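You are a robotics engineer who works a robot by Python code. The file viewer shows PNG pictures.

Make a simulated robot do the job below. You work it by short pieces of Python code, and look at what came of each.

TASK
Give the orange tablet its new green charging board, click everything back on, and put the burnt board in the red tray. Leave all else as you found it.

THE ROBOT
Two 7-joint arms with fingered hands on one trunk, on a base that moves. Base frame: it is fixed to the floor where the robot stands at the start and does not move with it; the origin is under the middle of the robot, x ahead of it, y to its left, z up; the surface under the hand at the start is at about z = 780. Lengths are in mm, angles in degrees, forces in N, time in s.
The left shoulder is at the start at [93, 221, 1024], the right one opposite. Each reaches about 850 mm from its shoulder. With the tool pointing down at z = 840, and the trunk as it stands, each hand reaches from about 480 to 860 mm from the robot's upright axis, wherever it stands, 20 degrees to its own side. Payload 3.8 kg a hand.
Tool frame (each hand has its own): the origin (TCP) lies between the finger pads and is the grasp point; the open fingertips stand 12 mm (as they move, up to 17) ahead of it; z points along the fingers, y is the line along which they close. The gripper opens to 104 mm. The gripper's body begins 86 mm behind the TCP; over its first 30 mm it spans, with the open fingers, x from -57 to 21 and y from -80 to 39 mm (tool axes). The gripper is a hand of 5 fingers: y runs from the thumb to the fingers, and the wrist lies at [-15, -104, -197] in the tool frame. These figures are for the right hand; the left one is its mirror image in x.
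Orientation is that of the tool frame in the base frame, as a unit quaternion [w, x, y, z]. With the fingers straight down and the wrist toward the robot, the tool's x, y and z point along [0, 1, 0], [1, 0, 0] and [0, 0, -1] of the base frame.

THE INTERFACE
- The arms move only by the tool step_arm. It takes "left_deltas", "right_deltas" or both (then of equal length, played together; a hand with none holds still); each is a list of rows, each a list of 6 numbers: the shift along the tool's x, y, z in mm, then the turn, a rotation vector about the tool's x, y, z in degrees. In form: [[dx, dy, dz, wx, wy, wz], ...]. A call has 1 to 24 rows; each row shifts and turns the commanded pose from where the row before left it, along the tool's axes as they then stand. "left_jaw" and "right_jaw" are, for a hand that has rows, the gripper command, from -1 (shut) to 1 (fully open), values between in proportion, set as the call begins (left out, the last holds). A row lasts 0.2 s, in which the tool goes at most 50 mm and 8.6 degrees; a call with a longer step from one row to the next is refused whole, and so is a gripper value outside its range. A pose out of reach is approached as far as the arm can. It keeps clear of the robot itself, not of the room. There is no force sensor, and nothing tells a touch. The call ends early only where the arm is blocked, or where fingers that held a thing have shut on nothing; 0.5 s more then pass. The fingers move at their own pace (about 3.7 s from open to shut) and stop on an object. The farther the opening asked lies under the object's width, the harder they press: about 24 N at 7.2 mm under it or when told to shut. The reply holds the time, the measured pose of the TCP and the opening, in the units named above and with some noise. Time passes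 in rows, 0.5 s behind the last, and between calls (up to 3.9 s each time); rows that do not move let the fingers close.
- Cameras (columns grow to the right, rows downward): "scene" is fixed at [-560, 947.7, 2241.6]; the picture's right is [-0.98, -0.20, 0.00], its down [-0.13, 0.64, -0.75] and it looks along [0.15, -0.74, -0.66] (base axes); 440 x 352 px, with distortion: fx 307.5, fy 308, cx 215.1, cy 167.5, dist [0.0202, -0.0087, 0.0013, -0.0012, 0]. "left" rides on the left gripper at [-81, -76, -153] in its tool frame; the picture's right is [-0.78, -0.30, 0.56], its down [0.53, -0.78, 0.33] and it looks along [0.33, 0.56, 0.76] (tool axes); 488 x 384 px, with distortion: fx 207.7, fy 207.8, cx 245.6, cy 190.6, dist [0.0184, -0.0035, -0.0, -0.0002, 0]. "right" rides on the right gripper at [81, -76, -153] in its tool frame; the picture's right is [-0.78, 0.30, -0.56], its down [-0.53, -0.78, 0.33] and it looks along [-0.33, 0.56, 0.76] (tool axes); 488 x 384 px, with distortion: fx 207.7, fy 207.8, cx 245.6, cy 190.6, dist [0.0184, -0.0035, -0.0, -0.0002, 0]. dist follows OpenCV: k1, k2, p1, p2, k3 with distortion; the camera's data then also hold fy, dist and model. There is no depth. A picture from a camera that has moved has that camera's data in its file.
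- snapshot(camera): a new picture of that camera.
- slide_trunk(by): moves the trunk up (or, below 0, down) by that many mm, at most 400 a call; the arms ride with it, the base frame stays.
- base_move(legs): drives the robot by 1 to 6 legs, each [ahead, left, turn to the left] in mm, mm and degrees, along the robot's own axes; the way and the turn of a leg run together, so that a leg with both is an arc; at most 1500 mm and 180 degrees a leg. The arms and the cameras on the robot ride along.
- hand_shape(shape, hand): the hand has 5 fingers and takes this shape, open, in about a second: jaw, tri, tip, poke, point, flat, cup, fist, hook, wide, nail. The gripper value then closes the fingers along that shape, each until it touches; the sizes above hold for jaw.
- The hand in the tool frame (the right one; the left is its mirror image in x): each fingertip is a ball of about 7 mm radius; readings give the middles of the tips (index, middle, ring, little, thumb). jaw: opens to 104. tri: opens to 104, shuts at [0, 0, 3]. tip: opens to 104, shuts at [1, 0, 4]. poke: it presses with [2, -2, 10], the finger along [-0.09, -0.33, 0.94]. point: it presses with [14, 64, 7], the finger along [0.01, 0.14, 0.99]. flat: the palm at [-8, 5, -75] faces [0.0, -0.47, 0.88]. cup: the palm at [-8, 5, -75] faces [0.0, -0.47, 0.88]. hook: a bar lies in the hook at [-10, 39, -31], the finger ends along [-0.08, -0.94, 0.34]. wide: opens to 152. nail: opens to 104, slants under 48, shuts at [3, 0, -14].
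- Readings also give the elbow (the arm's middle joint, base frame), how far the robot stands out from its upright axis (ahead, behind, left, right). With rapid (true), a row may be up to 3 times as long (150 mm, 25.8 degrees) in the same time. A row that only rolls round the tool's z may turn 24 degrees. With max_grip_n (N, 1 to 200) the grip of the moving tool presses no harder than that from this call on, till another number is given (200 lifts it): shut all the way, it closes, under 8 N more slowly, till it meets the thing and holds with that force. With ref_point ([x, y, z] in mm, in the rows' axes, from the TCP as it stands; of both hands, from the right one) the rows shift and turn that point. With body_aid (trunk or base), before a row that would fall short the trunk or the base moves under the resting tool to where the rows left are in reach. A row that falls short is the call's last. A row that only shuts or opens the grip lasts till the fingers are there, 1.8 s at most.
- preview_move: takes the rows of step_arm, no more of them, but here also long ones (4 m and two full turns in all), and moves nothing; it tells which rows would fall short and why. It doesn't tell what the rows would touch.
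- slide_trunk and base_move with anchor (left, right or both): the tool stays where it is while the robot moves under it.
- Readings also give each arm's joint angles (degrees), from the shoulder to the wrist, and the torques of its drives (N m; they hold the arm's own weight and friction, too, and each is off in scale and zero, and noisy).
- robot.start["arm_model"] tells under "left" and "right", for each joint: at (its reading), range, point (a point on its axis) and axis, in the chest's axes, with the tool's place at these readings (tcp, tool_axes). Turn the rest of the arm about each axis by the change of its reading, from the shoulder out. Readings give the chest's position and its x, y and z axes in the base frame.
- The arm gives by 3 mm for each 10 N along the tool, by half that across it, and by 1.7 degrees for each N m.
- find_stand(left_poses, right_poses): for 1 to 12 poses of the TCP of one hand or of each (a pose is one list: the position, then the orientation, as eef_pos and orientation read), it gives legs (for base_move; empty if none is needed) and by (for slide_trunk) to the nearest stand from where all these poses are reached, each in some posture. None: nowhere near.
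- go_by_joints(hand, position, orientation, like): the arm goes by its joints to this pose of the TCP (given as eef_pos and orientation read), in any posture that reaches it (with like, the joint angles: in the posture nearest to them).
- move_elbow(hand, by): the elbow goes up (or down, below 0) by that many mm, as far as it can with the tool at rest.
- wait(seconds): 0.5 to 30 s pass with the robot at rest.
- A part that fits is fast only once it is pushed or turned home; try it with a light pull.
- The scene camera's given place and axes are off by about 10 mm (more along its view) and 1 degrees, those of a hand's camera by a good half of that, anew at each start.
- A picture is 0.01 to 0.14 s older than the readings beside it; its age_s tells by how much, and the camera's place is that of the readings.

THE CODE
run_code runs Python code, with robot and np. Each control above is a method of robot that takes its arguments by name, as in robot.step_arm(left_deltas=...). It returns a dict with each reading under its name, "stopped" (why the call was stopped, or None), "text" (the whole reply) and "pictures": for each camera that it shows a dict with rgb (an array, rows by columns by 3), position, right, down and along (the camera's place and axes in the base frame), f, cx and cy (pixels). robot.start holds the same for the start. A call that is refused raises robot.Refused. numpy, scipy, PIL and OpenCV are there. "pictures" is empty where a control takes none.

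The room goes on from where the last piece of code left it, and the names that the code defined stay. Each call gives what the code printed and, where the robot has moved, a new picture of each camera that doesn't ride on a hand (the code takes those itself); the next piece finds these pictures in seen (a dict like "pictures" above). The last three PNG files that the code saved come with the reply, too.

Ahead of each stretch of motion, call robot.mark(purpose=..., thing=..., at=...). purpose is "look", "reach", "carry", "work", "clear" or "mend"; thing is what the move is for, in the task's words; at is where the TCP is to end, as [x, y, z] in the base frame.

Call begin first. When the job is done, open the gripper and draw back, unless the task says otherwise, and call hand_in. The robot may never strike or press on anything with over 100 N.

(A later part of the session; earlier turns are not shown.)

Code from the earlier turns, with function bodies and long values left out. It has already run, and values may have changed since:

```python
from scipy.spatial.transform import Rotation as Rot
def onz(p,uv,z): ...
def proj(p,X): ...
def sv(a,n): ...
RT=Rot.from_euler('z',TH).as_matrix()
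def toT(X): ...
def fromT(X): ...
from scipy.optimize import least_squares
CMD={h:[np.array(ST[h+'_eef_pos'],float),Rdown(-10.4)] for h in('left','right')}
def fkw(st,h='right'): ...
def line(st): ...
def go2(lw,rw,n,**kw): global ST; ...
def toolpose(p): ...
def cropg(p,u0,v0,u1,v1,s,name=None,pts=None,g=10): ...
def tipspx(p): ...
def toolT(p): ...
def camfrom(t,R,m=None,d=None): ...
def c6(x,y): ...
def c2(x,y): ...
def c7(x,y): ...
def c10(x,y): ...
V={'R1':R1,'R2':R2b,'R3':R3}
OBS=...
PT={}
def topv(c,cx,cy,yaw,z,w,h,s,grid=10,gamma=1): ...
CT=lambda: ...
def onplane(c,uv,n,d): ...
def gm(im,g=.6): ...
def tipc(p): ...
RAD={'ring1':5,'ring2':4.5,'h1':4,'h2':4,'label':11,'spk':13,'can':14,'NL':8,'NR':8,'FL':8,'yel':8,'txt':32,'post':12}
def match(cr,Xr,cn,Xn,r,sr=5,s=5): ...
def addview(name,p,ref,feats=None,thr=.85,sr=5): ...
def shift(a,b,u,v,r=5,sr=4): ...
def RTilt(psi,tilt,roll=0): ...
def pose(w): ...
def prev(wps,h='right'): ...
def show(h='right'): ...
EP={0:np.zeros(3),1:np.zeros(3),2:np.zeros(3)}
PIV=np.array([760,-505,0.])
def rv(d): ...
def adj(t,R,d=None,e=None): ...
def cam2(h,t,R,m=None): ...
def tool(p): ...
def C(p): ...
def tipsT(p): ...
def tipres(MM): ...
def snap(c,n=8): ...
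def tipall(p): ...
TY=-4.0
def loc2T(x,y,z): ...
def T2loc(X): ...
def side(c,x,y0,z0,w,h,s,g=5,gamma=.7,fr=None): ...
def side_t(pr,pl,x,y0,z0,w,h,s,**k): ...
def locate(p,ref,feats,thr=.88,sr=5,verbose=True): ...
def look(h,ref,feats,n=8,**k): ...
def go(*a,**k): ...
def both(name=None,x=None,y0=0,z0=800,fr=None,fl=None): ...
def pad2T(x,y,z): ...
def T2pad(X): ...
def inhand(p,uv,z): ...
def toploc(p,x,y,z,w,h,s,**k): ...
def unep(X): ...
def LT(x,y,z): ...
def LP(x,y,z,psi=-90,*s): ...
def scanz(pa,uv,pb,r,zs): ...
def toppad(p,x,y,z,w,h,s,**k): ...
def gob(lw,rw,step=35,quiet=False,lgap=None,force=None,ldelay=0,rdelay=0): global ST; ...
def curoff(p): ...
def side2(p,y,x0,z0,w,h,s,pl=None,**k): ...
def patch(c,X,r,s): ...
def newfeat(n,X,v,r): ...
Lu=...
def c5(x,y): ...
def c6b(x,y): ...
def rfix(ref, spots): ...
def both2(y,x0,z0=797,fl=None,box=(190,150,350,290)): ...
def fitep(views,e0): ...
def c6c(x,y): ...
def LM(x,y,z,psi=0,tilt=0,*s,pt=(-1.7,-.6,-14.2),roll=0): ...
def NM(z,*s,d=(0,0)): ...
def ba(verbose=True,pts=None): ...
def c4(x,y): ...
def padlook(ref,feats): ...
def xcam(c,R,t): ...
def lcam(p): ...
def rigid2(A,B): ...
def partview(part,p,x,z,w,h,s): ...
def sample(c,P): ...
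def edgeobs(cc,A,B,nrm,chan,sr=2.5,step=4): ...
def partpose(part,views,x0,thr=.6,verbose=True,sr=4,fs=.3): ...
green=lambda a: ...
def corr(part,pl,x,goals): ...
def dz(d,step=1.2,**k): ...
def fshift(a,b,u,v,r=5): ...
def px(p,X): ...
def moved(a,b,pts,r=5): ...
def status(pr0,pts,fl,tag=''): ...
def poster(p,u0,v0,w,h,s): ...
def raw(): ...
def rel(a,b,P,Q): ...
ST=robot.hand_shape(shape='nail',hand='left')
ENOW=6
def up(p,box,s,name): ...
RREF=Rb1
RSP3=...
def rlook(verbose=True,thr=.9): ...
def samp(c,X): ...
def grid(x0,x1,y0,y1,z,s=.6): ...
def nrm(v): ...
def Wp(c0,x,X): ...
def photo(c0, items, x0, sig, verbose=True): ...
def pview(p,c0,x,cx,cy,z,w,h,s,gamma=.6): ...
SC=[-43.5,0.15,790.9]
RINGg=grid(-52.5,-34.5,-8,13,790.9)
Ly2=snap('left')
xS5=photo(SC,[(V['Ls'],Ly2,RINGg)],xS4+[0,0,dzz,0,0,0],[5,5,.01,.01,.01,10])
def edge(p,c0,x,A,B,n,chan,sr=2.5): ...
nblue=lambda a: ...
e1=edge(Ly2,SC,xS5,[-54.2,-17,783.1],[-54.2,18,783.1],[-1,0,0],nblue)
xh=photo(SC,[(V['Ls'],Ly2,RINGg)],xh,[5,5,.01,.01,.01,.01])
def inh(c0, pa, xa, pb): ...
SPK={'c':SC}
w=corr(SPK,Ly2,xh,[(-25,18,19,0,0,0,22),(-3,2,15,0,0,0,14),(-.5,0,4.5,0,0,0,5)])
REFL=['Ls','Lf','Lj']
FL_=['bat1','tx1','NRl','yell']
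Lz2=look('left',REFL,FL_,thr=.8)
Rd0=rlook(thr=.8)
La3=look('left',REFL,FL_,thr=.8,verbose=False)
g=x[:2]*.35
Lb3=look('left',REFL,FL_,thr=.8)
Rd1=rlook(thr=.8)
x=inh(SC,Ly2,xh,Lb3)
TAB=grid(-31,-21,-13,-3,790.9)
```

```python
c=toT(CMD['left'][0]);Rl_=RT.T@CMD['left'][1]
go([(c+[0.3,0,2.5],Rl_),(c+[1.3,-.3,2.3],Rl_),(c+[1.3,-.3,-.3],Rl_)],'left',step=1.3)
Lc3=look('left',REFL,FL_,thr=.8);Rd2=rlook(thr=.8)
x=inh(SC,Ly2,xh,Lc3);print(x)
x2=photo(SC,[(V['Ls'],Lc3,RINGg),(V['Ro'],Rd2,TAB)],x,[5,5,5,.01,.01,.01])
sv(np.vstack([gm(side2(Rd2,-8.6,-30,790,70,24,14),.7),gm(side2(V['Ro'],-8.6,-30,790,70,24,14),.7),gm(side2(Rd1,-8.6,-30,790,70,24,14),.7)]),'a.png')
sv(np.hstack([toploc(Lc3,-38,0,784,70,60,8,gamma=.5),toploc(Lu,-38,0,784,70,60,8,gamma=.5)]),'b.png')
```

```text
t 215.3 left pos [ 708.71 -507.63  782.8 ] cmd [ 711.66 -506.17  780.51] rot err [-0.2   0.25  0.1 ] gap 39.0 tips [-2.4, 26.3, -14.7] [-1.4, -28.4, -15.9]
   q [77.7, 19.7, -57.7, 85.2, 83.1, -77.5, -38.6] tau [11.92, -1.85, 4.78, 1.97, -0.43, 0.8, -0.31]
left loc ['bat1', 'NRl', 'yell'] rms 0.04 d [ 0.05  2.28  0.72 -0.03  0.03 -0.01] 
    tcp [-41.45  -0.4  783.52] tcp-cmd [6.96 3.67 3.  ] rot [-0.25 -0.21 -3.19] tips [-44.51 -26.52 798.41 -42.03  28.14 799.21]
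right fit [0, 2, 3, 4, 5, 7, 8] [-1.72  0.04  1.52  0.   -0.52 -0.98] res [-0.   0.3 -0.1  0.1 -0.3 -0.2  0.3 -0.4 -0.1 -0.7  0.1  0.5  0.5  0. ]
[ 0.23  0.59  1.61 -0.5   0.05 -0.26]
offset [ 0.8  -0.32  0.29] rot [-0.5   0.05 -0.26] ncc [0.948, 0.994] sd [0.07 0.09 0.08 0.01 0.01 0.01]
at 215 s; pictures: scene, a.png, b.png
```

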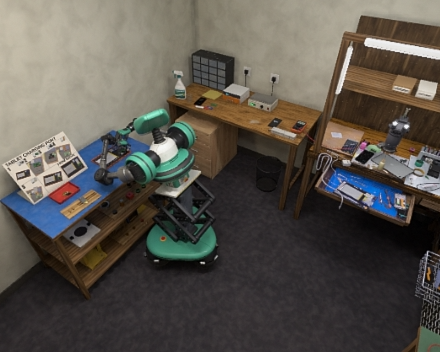

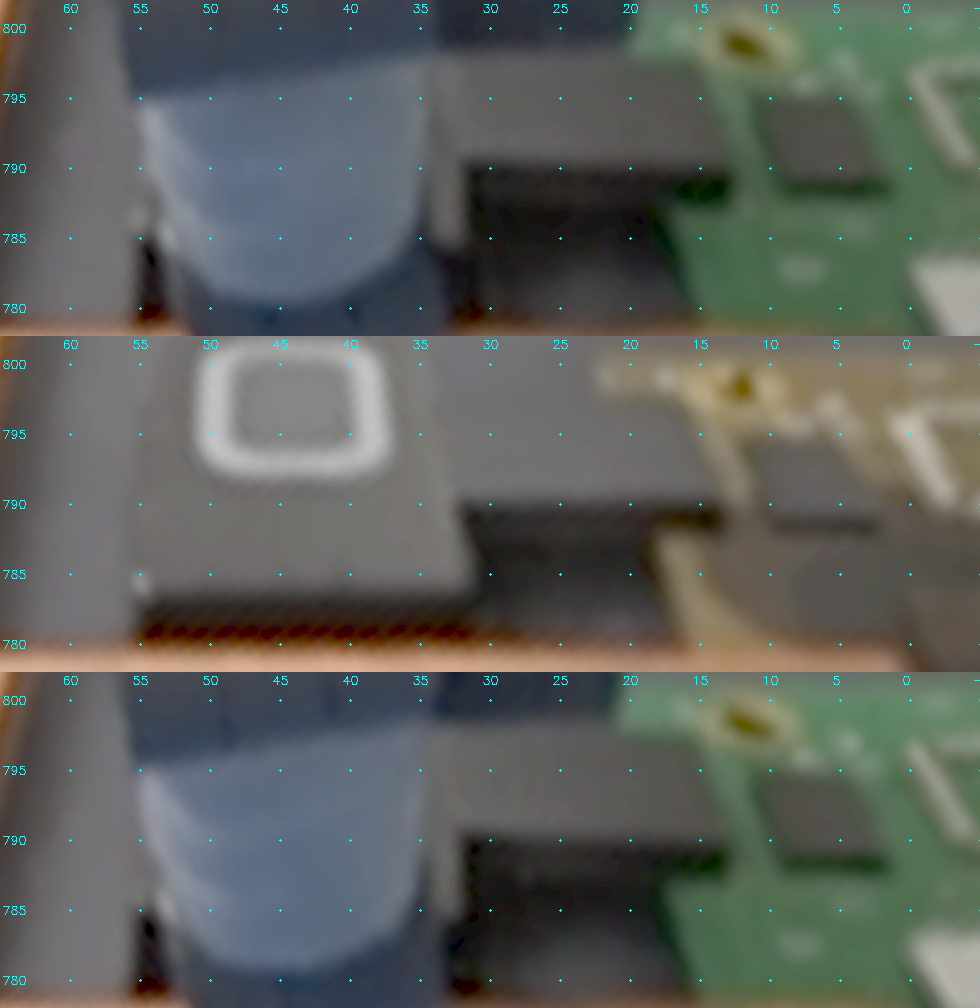

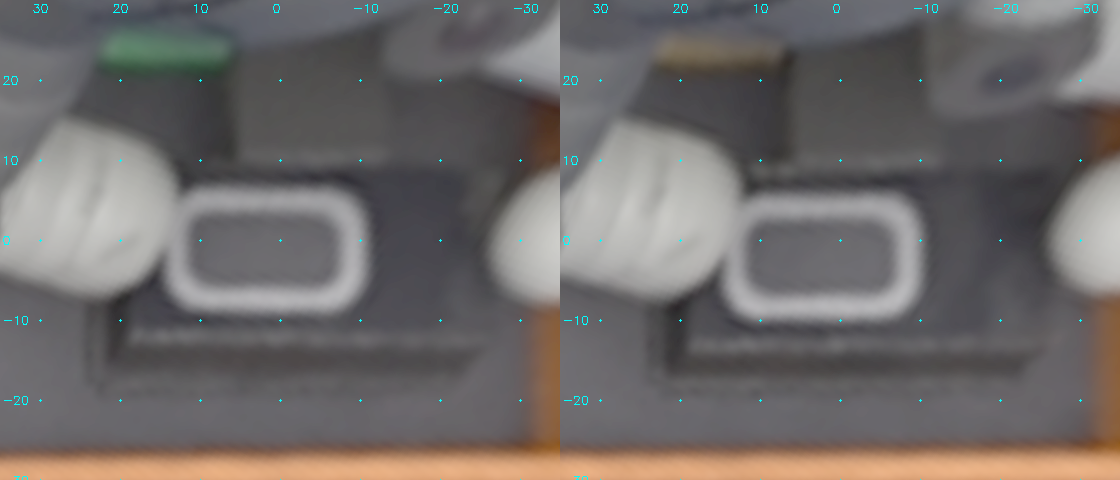

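```python
c=toT(CMD['left'][0])
robot.mark(purpose='clear',thing='speaker',at=list(fromT(c+[-.8,.5,16])))
go([(c+[-.8,.3,2.0],Rl_)],'left',step=2,gap=45,hold=2)
Ld3=look('left',REFL,FL_,thr=.8);photo(SC,[(V['Ls'],Ld3,RINGg)],np.zeros(6),[5,5,.01,.01,.01,5])
go([(c+[-.8,.5,17],Rl_)],'left',step=5)
Le3=look('left',REFL,FL_,thr=.8);Rd3=rlook(thr=.8)
photo(SC,[(V['Ls'],Le3,RINGg)],np.zeros(6),[5,5,.01,.01,.01,5])
x2=photo(SC,[(V['Ls'],Le3,RINGg),(V['Ro'],Rd3,TAB)],np.zeros(6),[5,5,5,.01,.01,.01])
sv(np.vstack([gm(side2(Rd3,-8.6,-30,790,70,24,14),.7),gm(side2(V['Ro'],-8.6,-30,790,70,24,14),.7),gm(side2(Rd2,-8.6,-30,790,70,24,14),.7)]),'a.png')
sv(np.hstack([toploc(Le3,-38,0,790.9,70,60,8,gamma=.5),toploc(V['Ls'],-38,0,790.9,70,60,8,gamma=.5)]),'b.png')
```

```text
t 216.6 left pos [ 708.56 -507.26  782.4 ] cmd [ 710.86 -505.87  782.51] rot err [-0.25  0.02  0.1 ] gap 41.5 tips [-2.3, 26.1, -14.4] [-1.9, -29.5, -14.4]
   q [77.6, 19.8, -57.6, 85.5, 83.1, -77.5, -38.6] tau [13.3, -1.82, 5.88, 3.52, 0.39, 0.68, -0.13]
left loc ['bat1', 'NRl', 'yell'] rms 0.03 d [ 0.19  2.25  0.51  0.03  0.   -0.09] 
    tcp [-41.46  -0.06 782.91] tcp-cmd [7.78 3.71 0.39] rot [-0.23 -0.01 -3.28] tips [-44.41 -25.98 797.51 -42.42  29.58 797.11]
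offset [ 0.95 -0.8  -0.  ] rot [ 0.    0.   -2.81] ncc [0.952] sd [0.09 0.1  0.01 0.01 0.01 0.78]
t 217.9 left pos [ 706.97 -506.3   796.  ] cmd [ 710.86 -505.67  797.51] rot err [-0.14 -0.    0.1 ] gap 44.7 tips [-1.3, 30.1, -13.3] [-0.9, -30.5, -13.9]
   q [78.9, 19.8, -57.0, 86.1, 83.7, -79.0, -37.4] tau [15.75, -1.4, 7.59, 3.26, 0.39, 0.64, -0.11]
left loc ['bat1', 'NRl'] rms 0.06 d [ 0.85  5.2   1.38  0.08 -0.02 -0.53] 
    tcp [-42.46   3.84 797.38] tcp-cmd [ 7.05  7.47 -0.13] rot [-0.06 -0.01 -3.71] tips [-44.76 -26.14 810.82 -42.16  34.41 811.16]
right fit [0, 2, 3, 5, 7, 8] [-1.18  1.79  0.68  0.02 -0.46 -1.58] res [ 0.1  0.2 -0.1  0.1 -0.  -0.4 -0.3 -0.1  0.1  0.3  0.3 -0.4]
offset [ 0.4  -0.32  0.  ] rot [ 0.   -0.   -1.09] ncc [0.968] sd [0.09 0.1  0.01 0.01 0.01 0.76]
offset [0.14 0.11 0.78] rot [ 0.  0. -0.] ncc [0.966, 0.997] sd [0.07 0.09 0.08 0.01 0.01 0.01]
at 218 s; pictures: scene, a.png, b.png
```

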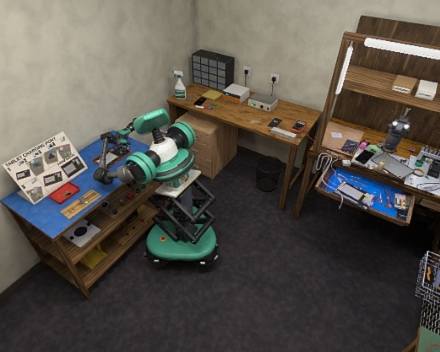

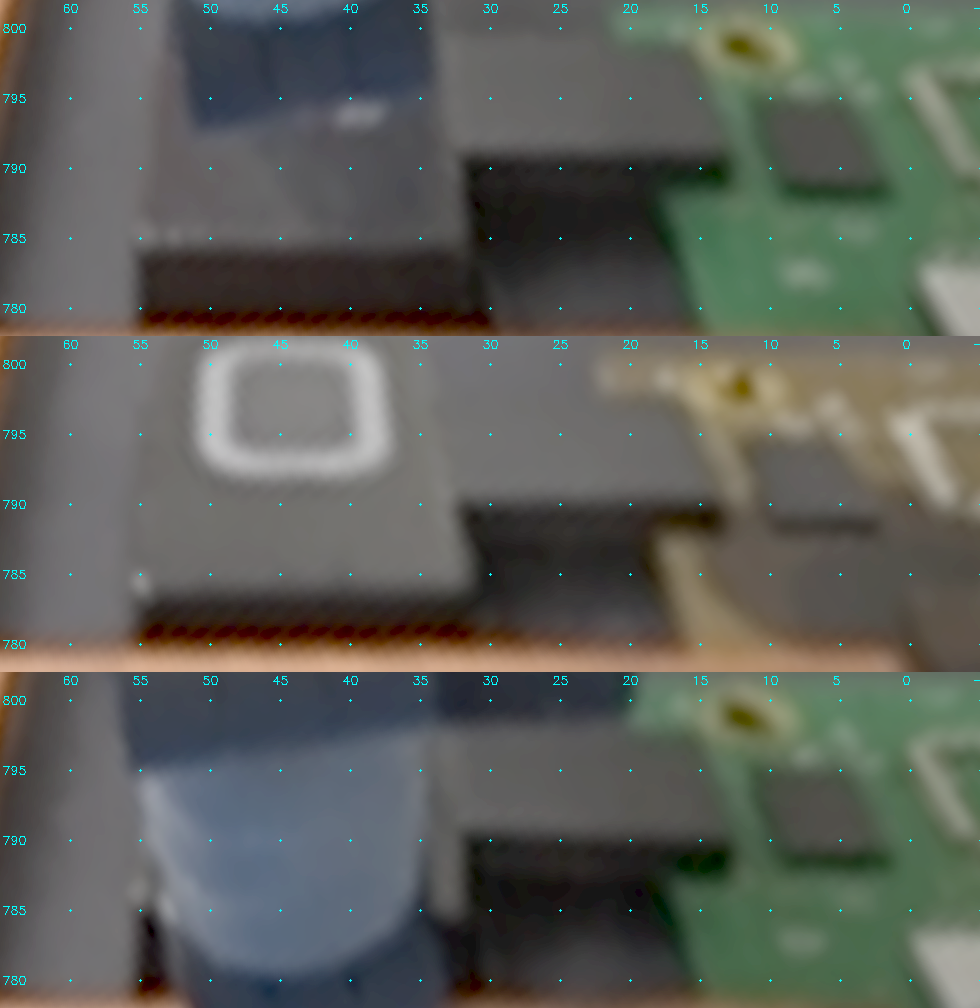

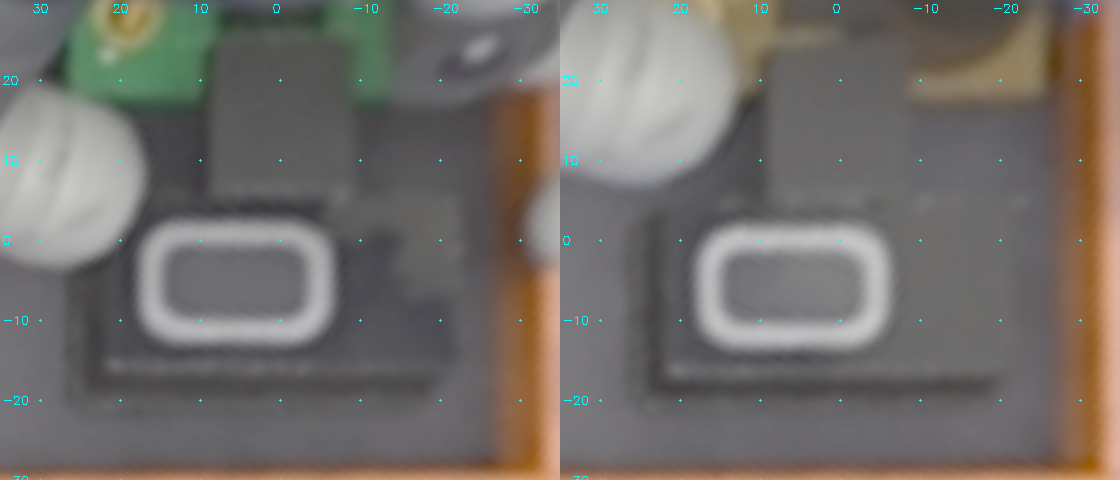

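```python
def newep(pl,pr,refs,feats):
    global ENOW
    ob=[]
    if pl is not None:
        X=[];U=[]
        for n in feats:
            rf=[r for r in refs if r in OBS[n]]
            if not rf: continue
            u,q=match(C(V[rf[0]]),PT[n],C(pl),PT[n],RAD[n],5)
            if q>.85: X.append(PT[n]);U.append(u)
        ob.append((pl,np.zeros(6),np.array(X),np.array(U)))
    if pr is not None:
        X=np.array([x for x,_ in RSP3]);ob.append((pr,RREF['d'],X,proj(C(pr),X)))
    s=least_squares(lambda e:np.concatenate([(proj(cam2(p['cam'],*adj(*toolT(p),d,e)),X)-U).ravel()/np.sqrt(len(X)) for p,d,X,U in ob]),EP[ENOW])
    print('epoch',s.x,'res',s.fun.round(1));return s.x
e1=newep(Le3,None,REFL,FL_);e2=newep(None,Rd3,REFL,FL_);e3=newep(Le3,Rd3,REFL,FL_);print(EP[6],PIV,T2loc(PIV))
EP[7]=e3;ENOW=7;Le3['ep']=7;locate(Le3,REFL,FL_,thr=.8);print(curoff(Le3))
RREF=Rd3;RSP3_old=RSP3
OFF=curoff(Le3)
w=[LM(-43.5,2,804,-90,6,5,pt=(-3.5,-2,-13.8)),LM(-43.5,2,785,-90,6,5,pt=(-3.5,-2,-13.8))]
prev(w,'left');print(w[0][0],toT(CMD['left'][0]))
```

```text
epoch [11.4   4.31 -3.82] res [-0.   0.2 -0.1 -0.4  0.   0.1]
epoch [10.    3.33 -4.32] res [-0.1  0.   0.1  0.1 -0.1  0.   0.  -0.1 -0.  -0.1 -0.  -0.1  0.2 -0.1  0.2 -0.1  0.1 -0.1]
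epoch [10.44  3.65 -4.55] res [-0.   0.3 -0.8 -0.  -0.   0.2 -0.4  0.1 -0.2  0.  -0.4  0.1 -0.1 -0.  -0.1  0.  -0.1 -0.   0.1 -0.1  0.1 -0.1 -0.  -0.1]
[ 9.81  0.09 -3.08] [ 760. -505.    0.] [0. 0. 0.]
left loc ['bat1', 'NRl', 'yell'] rms 0.08 d [ 0.34  0.3   1.07 -0.13  0.04  0.62] 
    tcp [-42.54   3.88 797.07] tcp-cmd [ 6.97  7.51 -0.44] rot [-0.26  0.06 -4.03] tips [-44.99 -26.04 810.62 -42.06  34.49 810.74]
[-3.55 -0.33 -0.44]
every row is in reach
[ 713.45 -510.96  790.93] [ 710.86 -505.67  797.51]
at 218 s; pictures: scene
```

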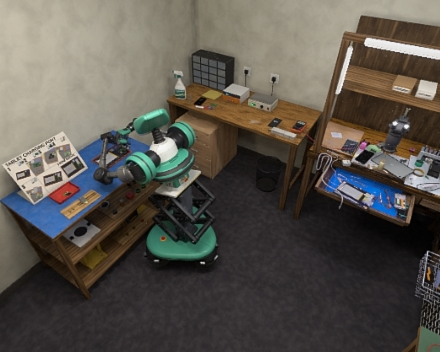

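```python
EP[7]=np.array([10.8,3.9,-4.2]);OFF=np.array([-2.8,-.5,-.4])
RSP3=[RSP3_old[i] for i in (0,2,3,4,5,7,8)]
PN=(-3.5,-2,-13.8)
w=LM(-43.5,2,804.5,-90,6,1.2,pt=PN)
robot.mark(purpose='work',thing='speaker (press home)',at=list(fromT(w[0]-[0,0,6])))
go([w],'left',gap=6,force=12,hold=2)
Lf3=look('left',REFL,FL_,thr=.8);Rd4=rlook(thr=.8)
sv(np.vstack([gm(cropg(Rd4,80,130,205,230,8),.6),gm(cropg(Lf3,190,170,315,280,8),.6)]),'a.png')
```

```text
t 219.9 left pos [ 709.1  -510.39  790.2 ] cmd [ 712.32 -510.75  791.38] rot err [ 0.33  0.3  -0.  ] gap 5.9 tips [-4.4, 9.9, -12.5] [-3.6, -11.6, -16.1]
   q [74.8, 21.8, -55.0, 88.8, 83.3, -73.5, -37.2] tau [15.23, -1.54, 7.35, 3.8, 0.47, 0.71, -0.09]
left loc ['bat1', 'NRl', 'yell'] rms 0.04 d [-0.57 -1.09  0.18 -0.12  0.04  0.45] 
    tcp [-41.    -1.66 790.38] tcp-cmd [ 6.67  6.95 -1.  ] rot [ 0.21 -0.26 -3.72] tips [-45.39 -10.29 803.8  -44.77  11.47 805.22]
right fit [0, 1, 2, 3, 4, 5, 6] [ 0.02 -0.05 -0.07  0.01  0.02 -0.02] res [ 0.  -0.   0.  -0.   0.1  0.1 -0.2  0.1  0.  -0.   0.  -0.1 -0.  -0.1]
at 220 s; pictures: scene, a.png
```

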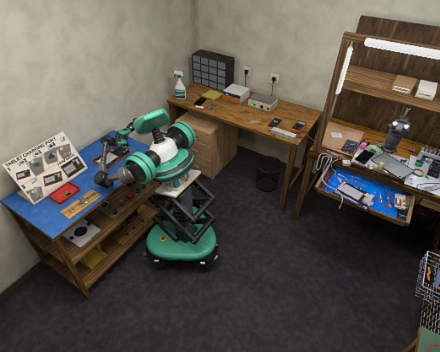

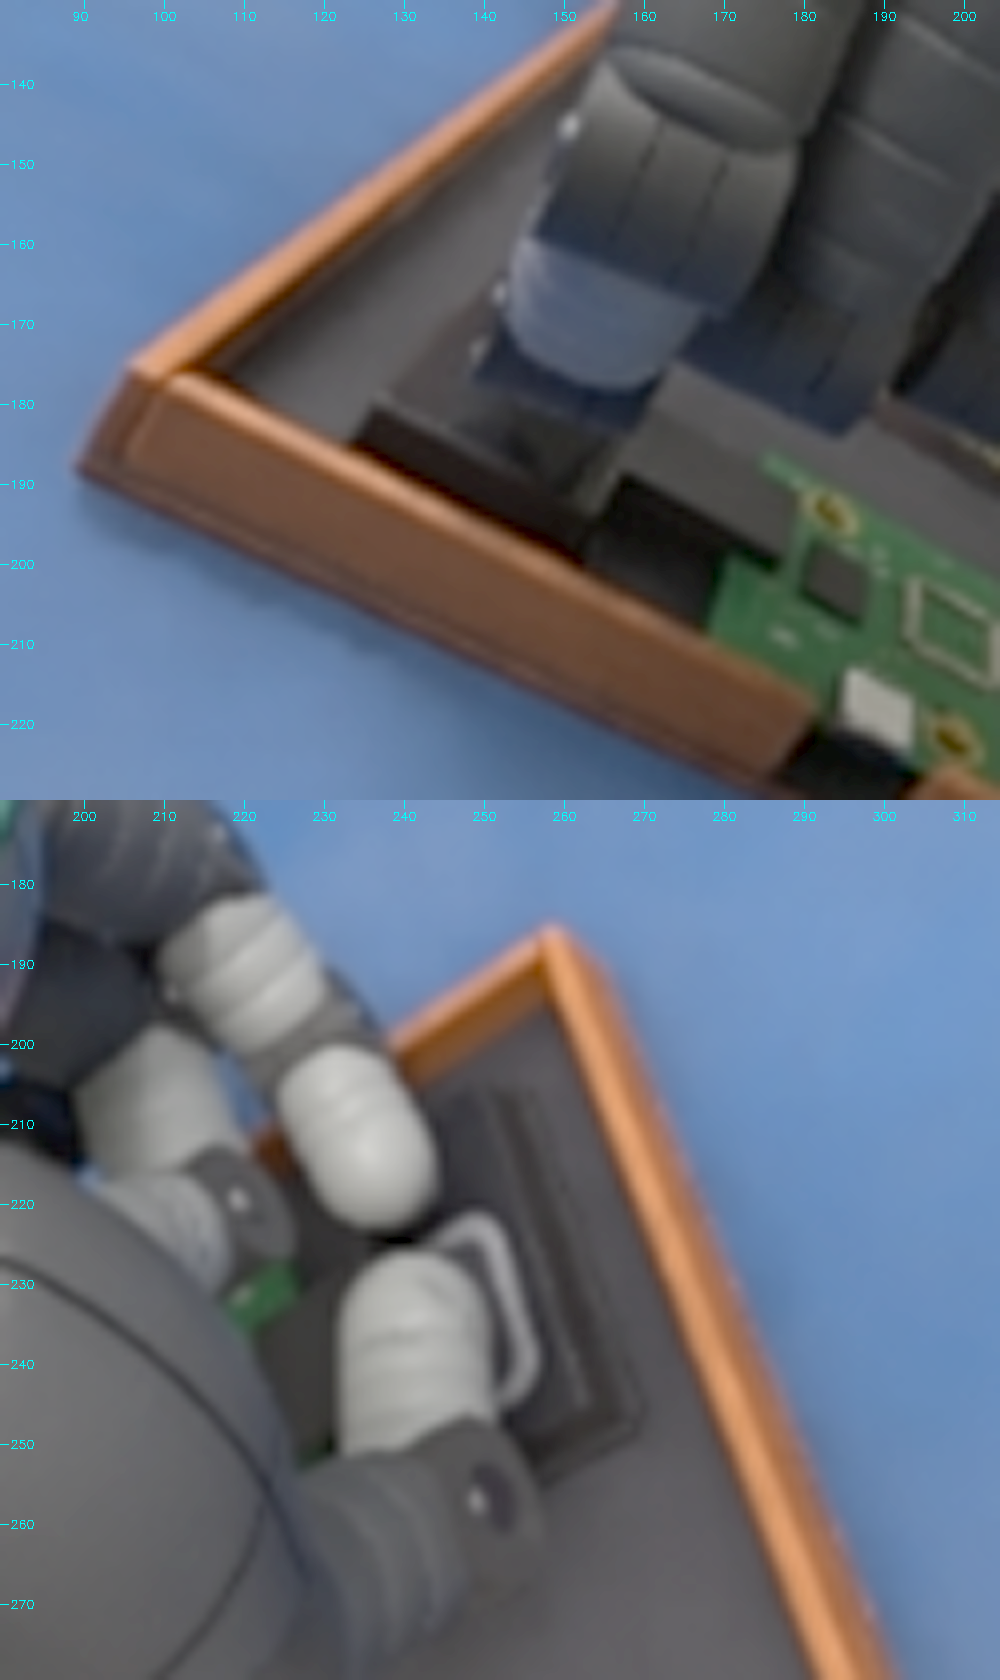

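```python
SPP=[[-54,-21.5,790.9],[-33,-21.5,790.9],[-31,-8.6,790.5],[-13,-8.6,790.5]];STB=[[-8,-36,786],[-69,-33,790],[-6,-3,788.3],[2,-25,790]]
c=toT(CMD['left'][0])+[1.5,1.3,0];Rl_=RT.T@CMD['left'][1]
go([(c-[0,0,3],Rl_,3.6),(c-[0,0,11],Rl_,2.1)],'left',quiet=True)
Rd5=raw();rel(Rd4,Rd5,SPP,STB);print(ST['left_fingertips'][0],ST['left_fingertips'][4],ST['left_eef_pos'])
go([(c-[0,0,18],Rl_,2.4)],'left',hold=1)
Rd6=raw();rel(Rd4,Rd6,SPP,STB)
Lg3=look('left',REFL,FL_,thr=.8)
sv(np.vstack([gm(cropg(Rd6,80,130,205,230,8),.6),gm(cropg(Lg3,190,170,315,280,8),.6)]),'a.png')
```

```text
part (0.47 -0.35) (0.87 -0.38) (1.67 -1.45) (0.45 -0.64) | case (0.43 -0.08) (0.52 -0.08) (0.33 -0.12) (0.33 -0.07) tau [11.59, -0.2, 4.41, 2.95]
[-2.6, 10.9, -13.8] [-2.5, -9.6, -15.7] [460.5, -743.9, 784.8]
t 222.6 left pos [ 710.89 -511.6   781.3 ] cmd [ 713.82 -509.45  773.38] rot err [-0.03  0.26 -0.12] gap 7.1 tips [-4.3, 7.5, -15.5] [-2.5, -8.3, -17.8]
   q [74.0, 21.6, -55.1, 87.7, 83.2, -72.8, -38.5] tau [7.8, 0.07, 1.36, 1.07, -0.63, -0.63, -0.31]
  part (1.26 -0.97) (1.53 -0.82) (2.66 -1.90?) (1.10 -1.00) | case (1.03 -0.79) (1.43 -0.60) (0.94 -0.54) (1.27 -0.68) tau [7.8, 0.07, 1.36, 1.07]
left loc ['bat1', 'NRl', 'yell'] rms 0.05 d [-0.55  0.69  0.41 -0.16  0.05  0.29] 
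    tcp [-39.18  -1.09 781.71] tcp-cmd [7.02 6.09 8.33] rot [-0.19 -0.19 -3.77] tips [-43.49  -6.91 797.92 -41.81   9.06 798.51]
at 223 s; pictures: scene, a.png
```

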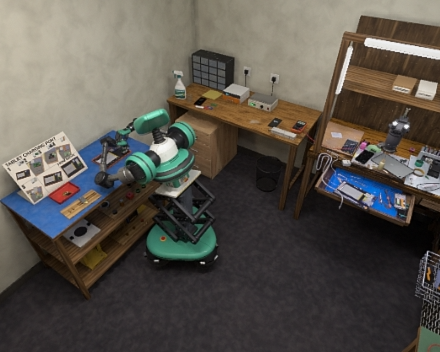

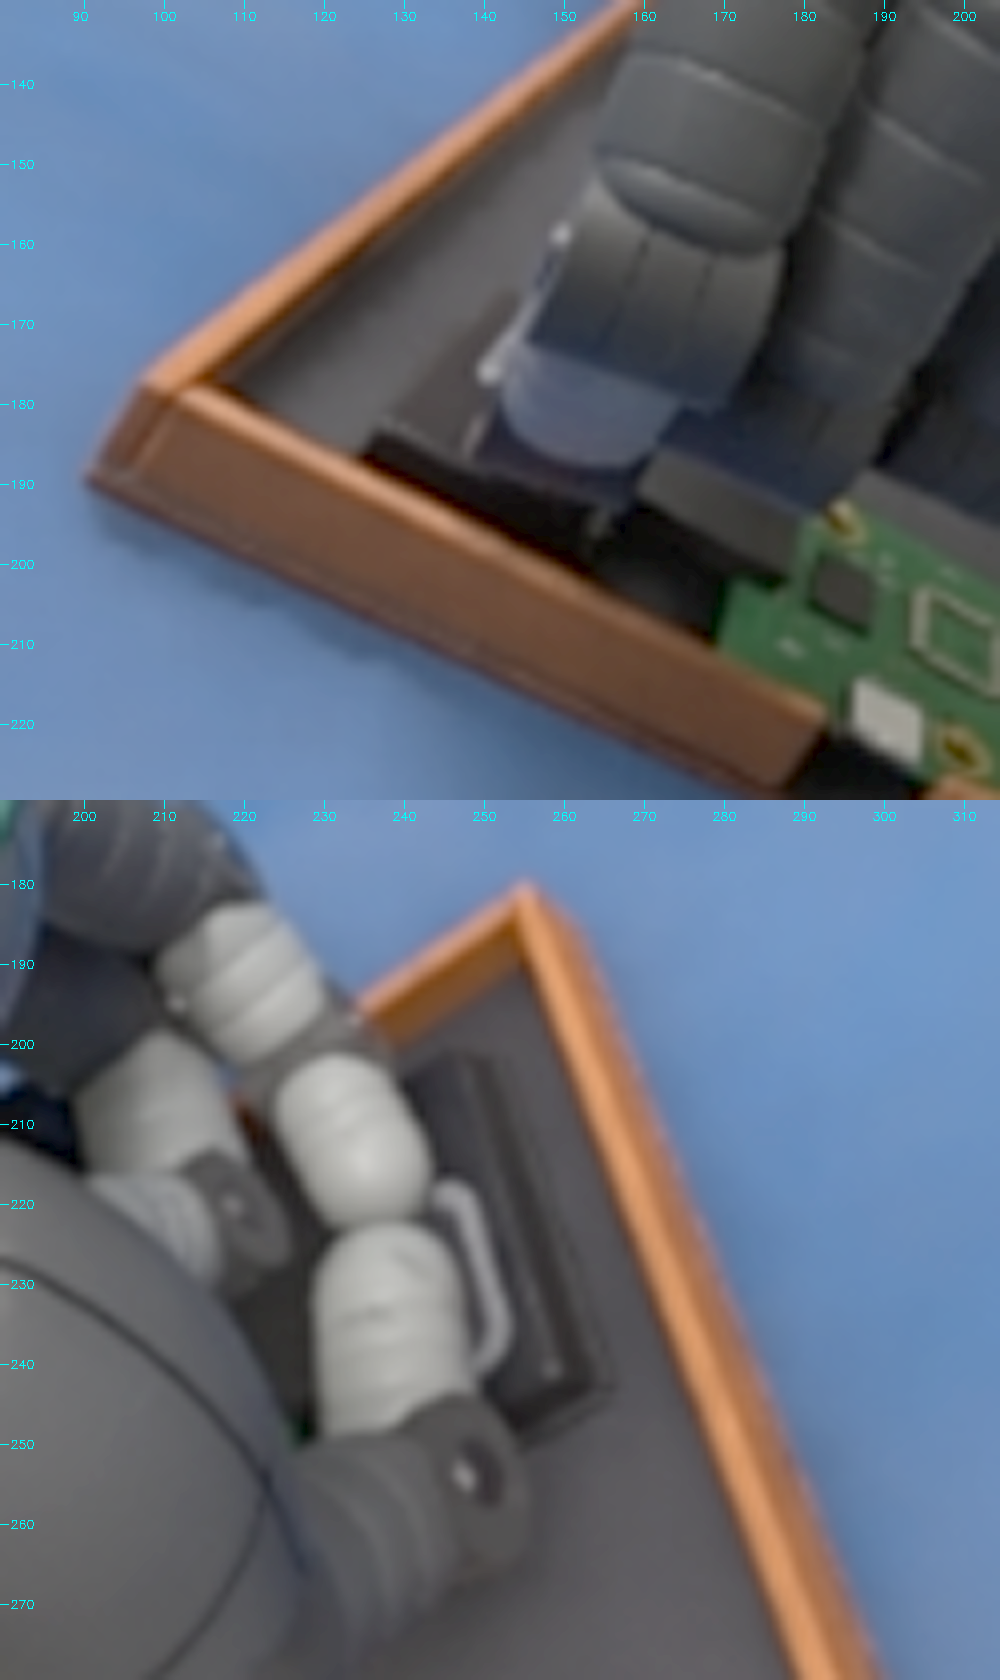

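```python
go([(c-[0,0,23],Rl_,2.5)],'left',hold=1)
Rd7=raw();rel(Rd4,Rd7,SPP,STB)
go([(c-[0,0,5],Rl_,4.6),(c+[-1.5,-1.3,0],Rl_,5)],'left')
Rd8=raw();rel(Rd4,Rd8,SPP,STB)
Lh3=look('left',REFL,FL_,thr=.8);Rd8=rlook(thr=.8)
sv(np.vstack([gm(side2(Rd8,-8.6,-30,788,70,24,14),.7),gm(side2(V['Ro'],-8.6,-30,788,70,24,14),.7),gm(side2(Rd4,-8.6,-30,788,70,24,14),.7)]),'a.png')
sv(np.hstack([toploc(Lh3,-42,0,790.9,60,40,10,gamma=.5),toploc(Lf3,-42,0,790.9,60,40,10,gamma=.5)]),'b.png')
RN_=grid(-53,-46,-8,14,790.9)
photo(SC,[(Lf3,Lh3,RN_)],np.zeros(6),[5,5,.01,.01,.01,5]);photo(SC,[(V['Ls'],Lh3,RN_)],np.zeros(6),[5,5,.01,.01,.01,5]);photo(SC,[(V['Ls'],Lf3,RN_)],np.zeros(6),[5,5,.01,.01,.01,5])
```

```text
t 223.3 left pos [ 712.21 -512.68  780.1 ] cmd [ 713.82 -509.45  768.38] rot err [-0.34  0.44 -0.11] gap 7.1 tips [-4.0, 6.7, -16.9] [-2.8, -5.5, -18.4]
   q [73.6, 21.6, -54.9, 87.6, 83.2, -72.3, -38.9] tau [3.67, 1.61, -2.51, 0.1, -0.99, -1.85, -0.34]
  part (1.28 -1.26) (1.24 -1.22) (3.47 -2.33?) (1.03 -1.34) | case (0.95 -1.21) (1.45 -0.95) (0.83 -0.84) (1.03 -1.10) tau [3.67, 1.61, -2.51, 0.1]
t 224.8 left pos [ 710.22 -511.01  792.1 ] cmd [ 712.32 -510.75  791.38] rot err [ 0.29  0.09 -0.24] gap 7.0 tips [-3.4, 11.3, -13.8] [-3.2, -10.4, -14.7]
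   q [74.7, 21.5, -54.5, 88.5, 83.4, -74.1, -37.2] tau [15.63, -1.93, 7.29, 3.93, 0.44, 0.68, -0.11]
  part (-0.00 -0.91) (0.11 -0.89) (0.06 -1.65) (0.12 -1.20) | case (-0.12 -0.56) (-0.10 -0.62) (0.13 -0.51) (-0.10 -0.57) tau [15.63, -1.93, 7.29, 3.93]
left loc ['bat1', 'NRl', 'yell'] rms 0.04 d [-1.28  0.13 -0.1  -0.11  0.04  0.29] 
    tcp [-40.58  -1.06 792.  ] tcp-cmd [7.12 7.52 0.62] rot [ 0.17 -0.03 -3.67] tips [-43.9  -10.93 806.88 -43.9   10.75 805.57]
right fit [0, 1, 2, 3, 4, 5, 6] [ 0.16  0.1   0.36 -0.01  0.05  0.01] res [-0.  -0.1  0.   0.1  0.   0.1 -0.2  0.2  0.2 -0.2 -0.1  0.1  0.  -0.2]
offset [-0.42  0.23 -0.  ] rot [ 0.   -0.    0.26] ncc [0.989] sd [0.08 0.13 0.01 0.01 0.01 0.72]
offset [-0.22  0.11 -0.  ] rot [-0.    0.   -0.97] ncc [0.983] sd [0.08 0.12 0.01 0.01 0.01 0.71]
offset [ 0.18 -0.13 -0.  ] rot [-0.    0.   -1.14] ncc [0.959] sd [0.08 0.13 0.01 0.01 0.01 0.69]
at 225 s; pictures: scene, a.png, b.png
```

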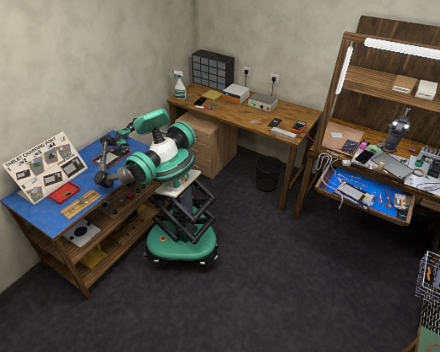

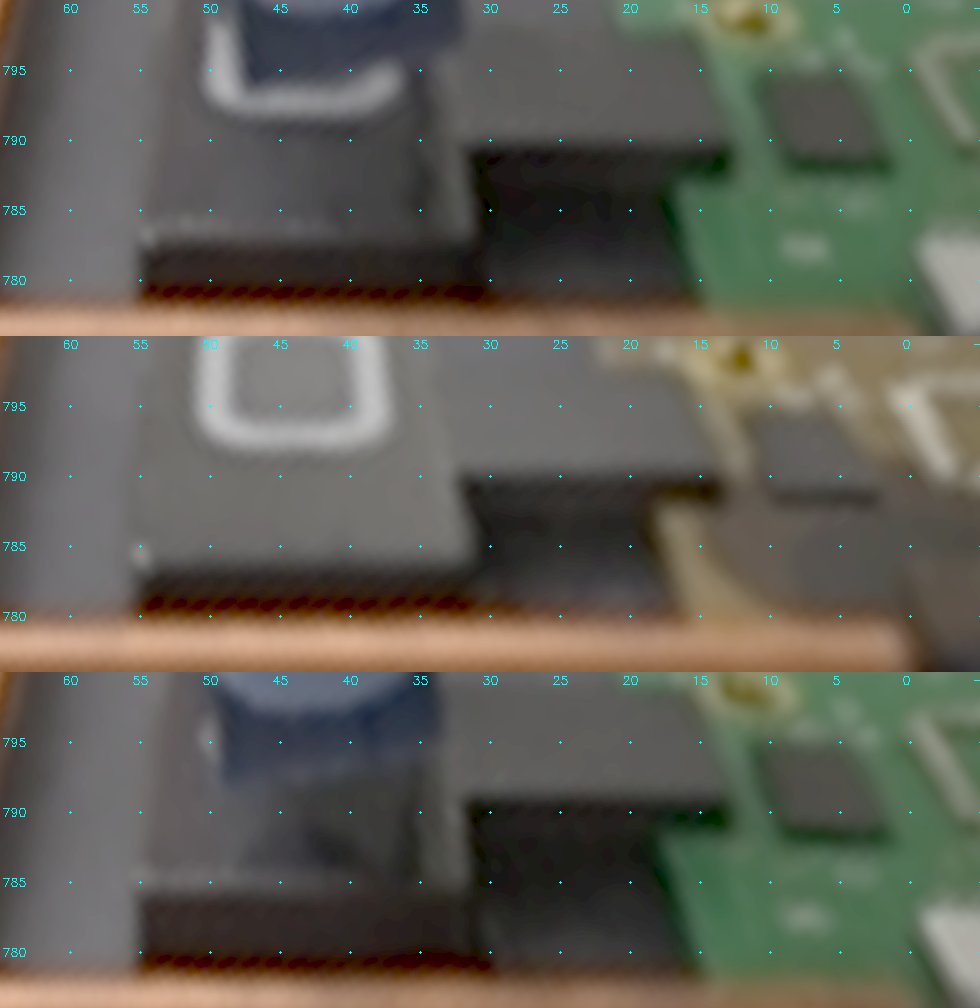

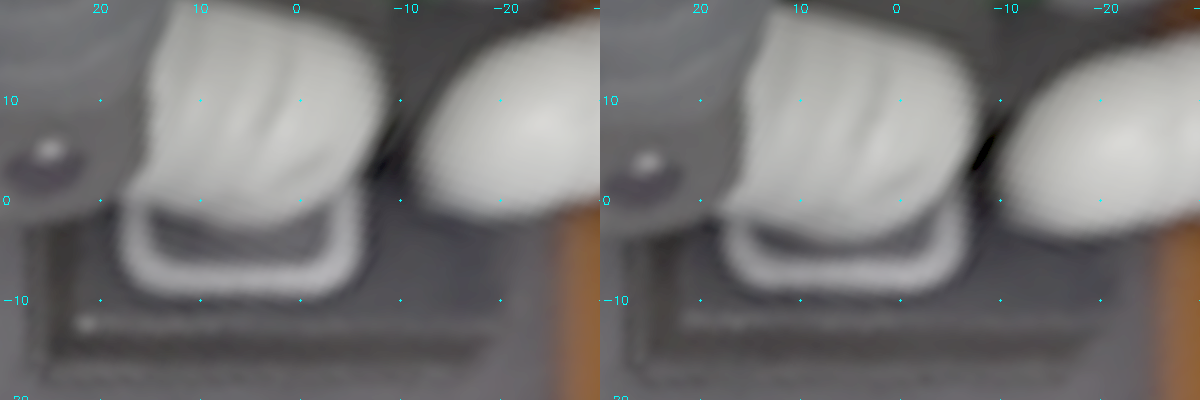

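```python
OFF=(curoff(Lh3)+np.array([-2.8,-.5,-.2]))/2;print(OFF)
PG=(-1.1,-.7,-14.3)
robot.mark(purpose='work',thing='speaker (light pull check)',at=list(fromT(LM(-43.5,.5,797,-90,3,pt=PG)[0])))
go([LM(-43.5,1.5,803.5,-90,3,.5,pt=PG)],'left',gap=43,quiet=True,hold=0)
Li3=look('left',REFL,FL_,thr=.8);print(ST['left_finger_gap'],curoff(Li3))
```

```text
[-3.09 -0.32  0.21]
left loc ['bat1', 'NRl', 'yell'] rms 0.04 d [-0.71 -1.42  0.05 -0.13  0.04  0.48] 
    tcp [-43.15  -0.76 789.35] tcp-cmd [6.69 6.71 0.3 ] rot [ 0.12 -0.27 -3.67] tips [-44.46 -29.3  803.49 -44.88  28.74 802.88]
42.3 [-3.84 -1.13  0.3 ]
at 226 s; pictures: scene
```

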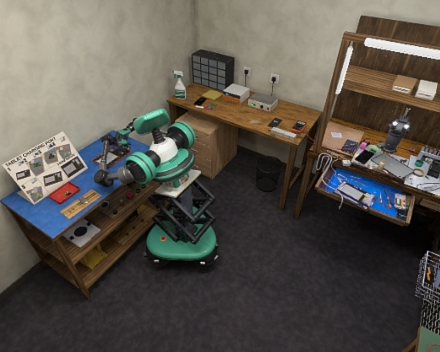

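```python
c=toT(CMD['left'][0])+[.9,.6,-6.2];Rl_=RT.T@CMD['left'][1]
go([(c,Rl_)],'left',step=2.2,quiet=True)
Re0=raw()
dz(0,gap=31,force=8,hold=1)
Lj3=look('left',REFL,FL_,thr=.8);Re1=raw();SPP2=[[-31,-8.6,790.],[-13,-8.6,790.]];rel(Re0,Re1,SPP2,STB)
dz(3,step=1.0)
Re2=raw();rel(Re1,Re2,SPP2,STB);Lk3=snap('left')
sv(np.vstack([gm(cropg(Re1,80,150,205,230,8),.6),gm(cropg(Re2,80,150,205,230,8),.6)]),'a.png')
```

```text
t 228.6 left pos [ 709.35 -509.96  782.3 ] cmd [ 711.11 -508.86  782.85] rot err [ 0.12  0.22 -0.03] gap 39.5 tips [-2.0, 25.5, -13.3] [-2.3, -27.9, -14.7]
   q [75.4, 20.9, -56.1, 88.1, 81.5, -74.9, -36.3] tau [14.07, -1.54, 6.78, 3.53, 0.46, 0.65, -0.07]
left loc ['bat1', 'NRl', 'yell'] rms 0.06 d [-1.82 -0.47  0.58 -0.16  0.06  0.38] 
    tcp [-41.98  -0.6  782.88] tcp-cmd [6.97 6.19 0.03] rot [-0.04 -0.16 -3.77] tips [-43.84 -25.38 797.5  -44.53  28.02 796.07]
  part (-0.38 0.29) (-0.03 0.02) | case (0.12 -0.01) (-0.11 -0.01) (0.02 0.03) (0.03 0.00) tau [14.07, -1.54, 6.78, 3.53]
STOPPED time: 229.9
left_eef_pos: [459.2, -742.4, 784.3]
left_orientation: [0.025, 0.981, -0.193, -0.003]
left_finger_gap: 29.0
left_shape: nail
left_fingertips: [[-1.6, 20.5, -13.9], [8.4, -4.0, -53.4], [25.2, -6.4, -61.5], [35.6, -7.6, -66.1], [-2.4, -19.9, -16.5]]
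left_joint angles: [75.6, 20.8, -56.0, 88.0, 81.6, -75.2, -36.2]
left_joint torques: [15.53, -1.75, 7.45, 3.74, 0.4, 0.68, -0.1]
left_elbow: [414.0, -342.4, 891.3]
right_eef_pos: [536.2, -811.0, 805.4]
right_orientation: [0.079, 0.218, 0.915, 0.331]
right_finger_gap: 0.0
right_shape: poke
right_fingertips: [[1.8, 0.2, 2.6], [-8.6, -4.8, -47.3], [-25.0, -7.3, -54.9], [-36.8, -8.5, -61.2], [6.0, -3.9, -40.7]]
right_joint angles: [66.1, 28.5, -34.3, 62.5, 117.8, -75.1, -78.4]
right_joint torques: [15.01, 1.86, 4.39, 5.71, 0.82, 0.19, 0.02]
right_elbow: [137.6, -930.3, 870.5]
left joints allow a turn about the tool's z of: [100.0, -210.0]
trunk travel left (down, up): [-119.0, 338.0]
robot x, y, heading: [-17.8, -495.9, -22.2]
stands out: [694.0, 386.0, 379.0, 419.0]
chest position: [31.8, -511.7, 1035.9]
chest axes: [[0.8843, -0.3634, -0.2932], [0.3801, 0.9249, 0.0], [0.2711, -0.1115, 0.9561]]
stopped in row 3 (left hand): the held thing left the tool; the commanded pose is now the measured one
t 229.9 left pos [ 708.35 -510.16  784.3 ] cmd [ 708.35 -510.16  784.3 ] rot err [0. 0. 0.] gap 29.0 tips [-1.6, 20.5, -13.9] [-2.4, -19.9, -16.5]
   q [75.6, 20.8, -56.0, 88.0, 81.6, -75.2, -36.2] tau [15.53, -1.75, 7.45, 3.74, 0.4, 0.68, -0.1]
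  part (-7.82 -0.72) (0.89 -0.83) | case (1.24 -1.54) (0.78 -1.90) (0.83 -0.86) (1.51 -1.31) tau [15.53, -1.75, 7.45, 3.74]
at 230 s; pictures: scene, a.png
```

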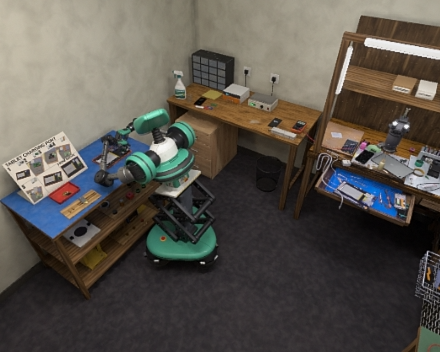

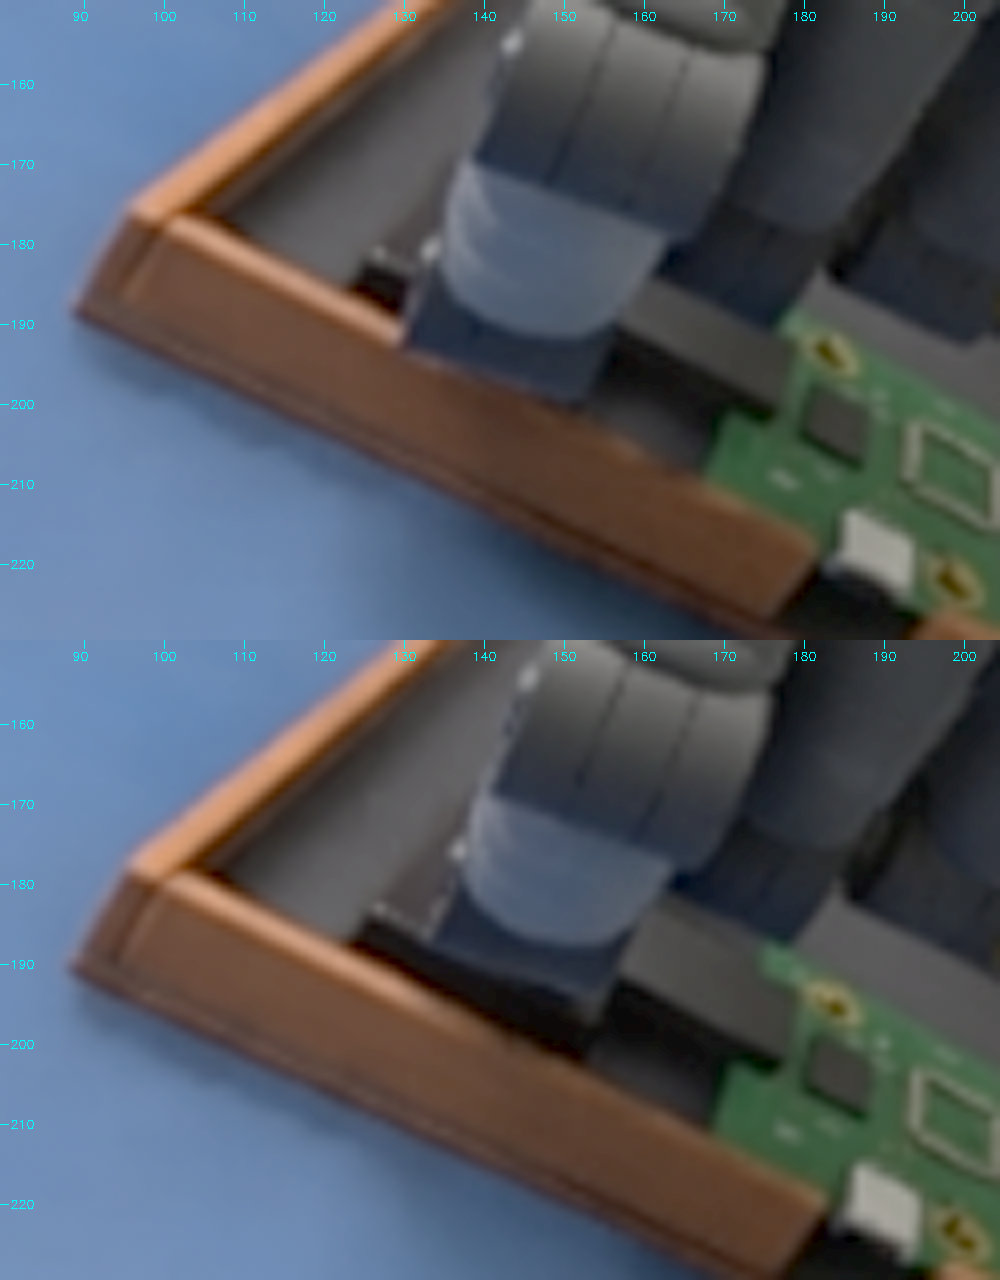

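```python
Re3=rlook(thr=.8);Lk3=look('left',REFL,FL_,thr=.8)
sv(np.vstack([gm(side2(Re3,-8.6,-30,788,70,24,14),.7),gm(side2(Rd8,-8.6,-30,788,70,24,14),.7),gm(side2(Rd4,-8.6,-30,788,70,24,14),.7)]),'a.png')
def prof(p,xs,y,z0,z1):
    zs=np.arange(z0,z1,.1);c=lcam(p);v=np.mean([samp(c,np.c_[np.full(len(zs),x_),np.full(len(zs),y),zs]).mean(1) for x_ in xs],0);g=np.gradient(v);i=np.argmax(abs(g));m=abs(g)>.6*abs(g[i]);return round(float((zs*abs(g))[m].sum()/abs(g)[m].sum()),2)
for n,p_ in (('now',Re3),('pressed',Rd8),('before',Rd4),('before',Rd3),('orig',V['Ro'])):
    print(n,'tab',prof(p_,np.arange(-29,-20),-8.6,788.5,793),'end',prof(p_,np.arange(-54,-50.5,.5),-8.6,781,786),'chip',prof(p_,np.arange(-7,-3),-8.6,786,789))
photo(SC,[(V['Ls'],Lk3,grid(-53,-36,-8,6,790.9))],np.zeros(6),[5,5,.01,.01,.01,5]);
```

```text
right fit [0, 1, 2, 3, 4, 5, 6] [-0.96  1.78  0.08  0.05 -0.01 -0.5 ] res [-0.  -0.1  0.1 -0.   0.   0.  -0.3  0.1  0.   0.2  1.9 -0.2 -0.3 -0.1]
left loc ['bat1', 'NRl', 'yell'] rms 0.05 d [-1.    2.4   0.54 -0.05  0.02  0.01] 
    tcp [-42.16   2.07 784.84] tcp-cmd [ 9.74 10.16  0.54] rot [-0.05  0.03 -4.19] tips [-43.79 -17.7  799.76 -44.63  22.78 800.29]
now tab 790.0 end 782.86 chip 787.27
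pressed tab 789.96 end 782.81 chip 787.12
before tab 791.35 end 784.35 chip 787.22
before tab 791.24 end 784.36 chip 787.21
orig tab 790.35 end 783.74 chip 787.86
offset [-0.19  0.22 -0.  ] rot [ 0.    0.   -1.26] ncc [0.925] sd [0.08 0.09 0.01 0.01 0.01 1.55]
at 230 s; pictures: a.png
```

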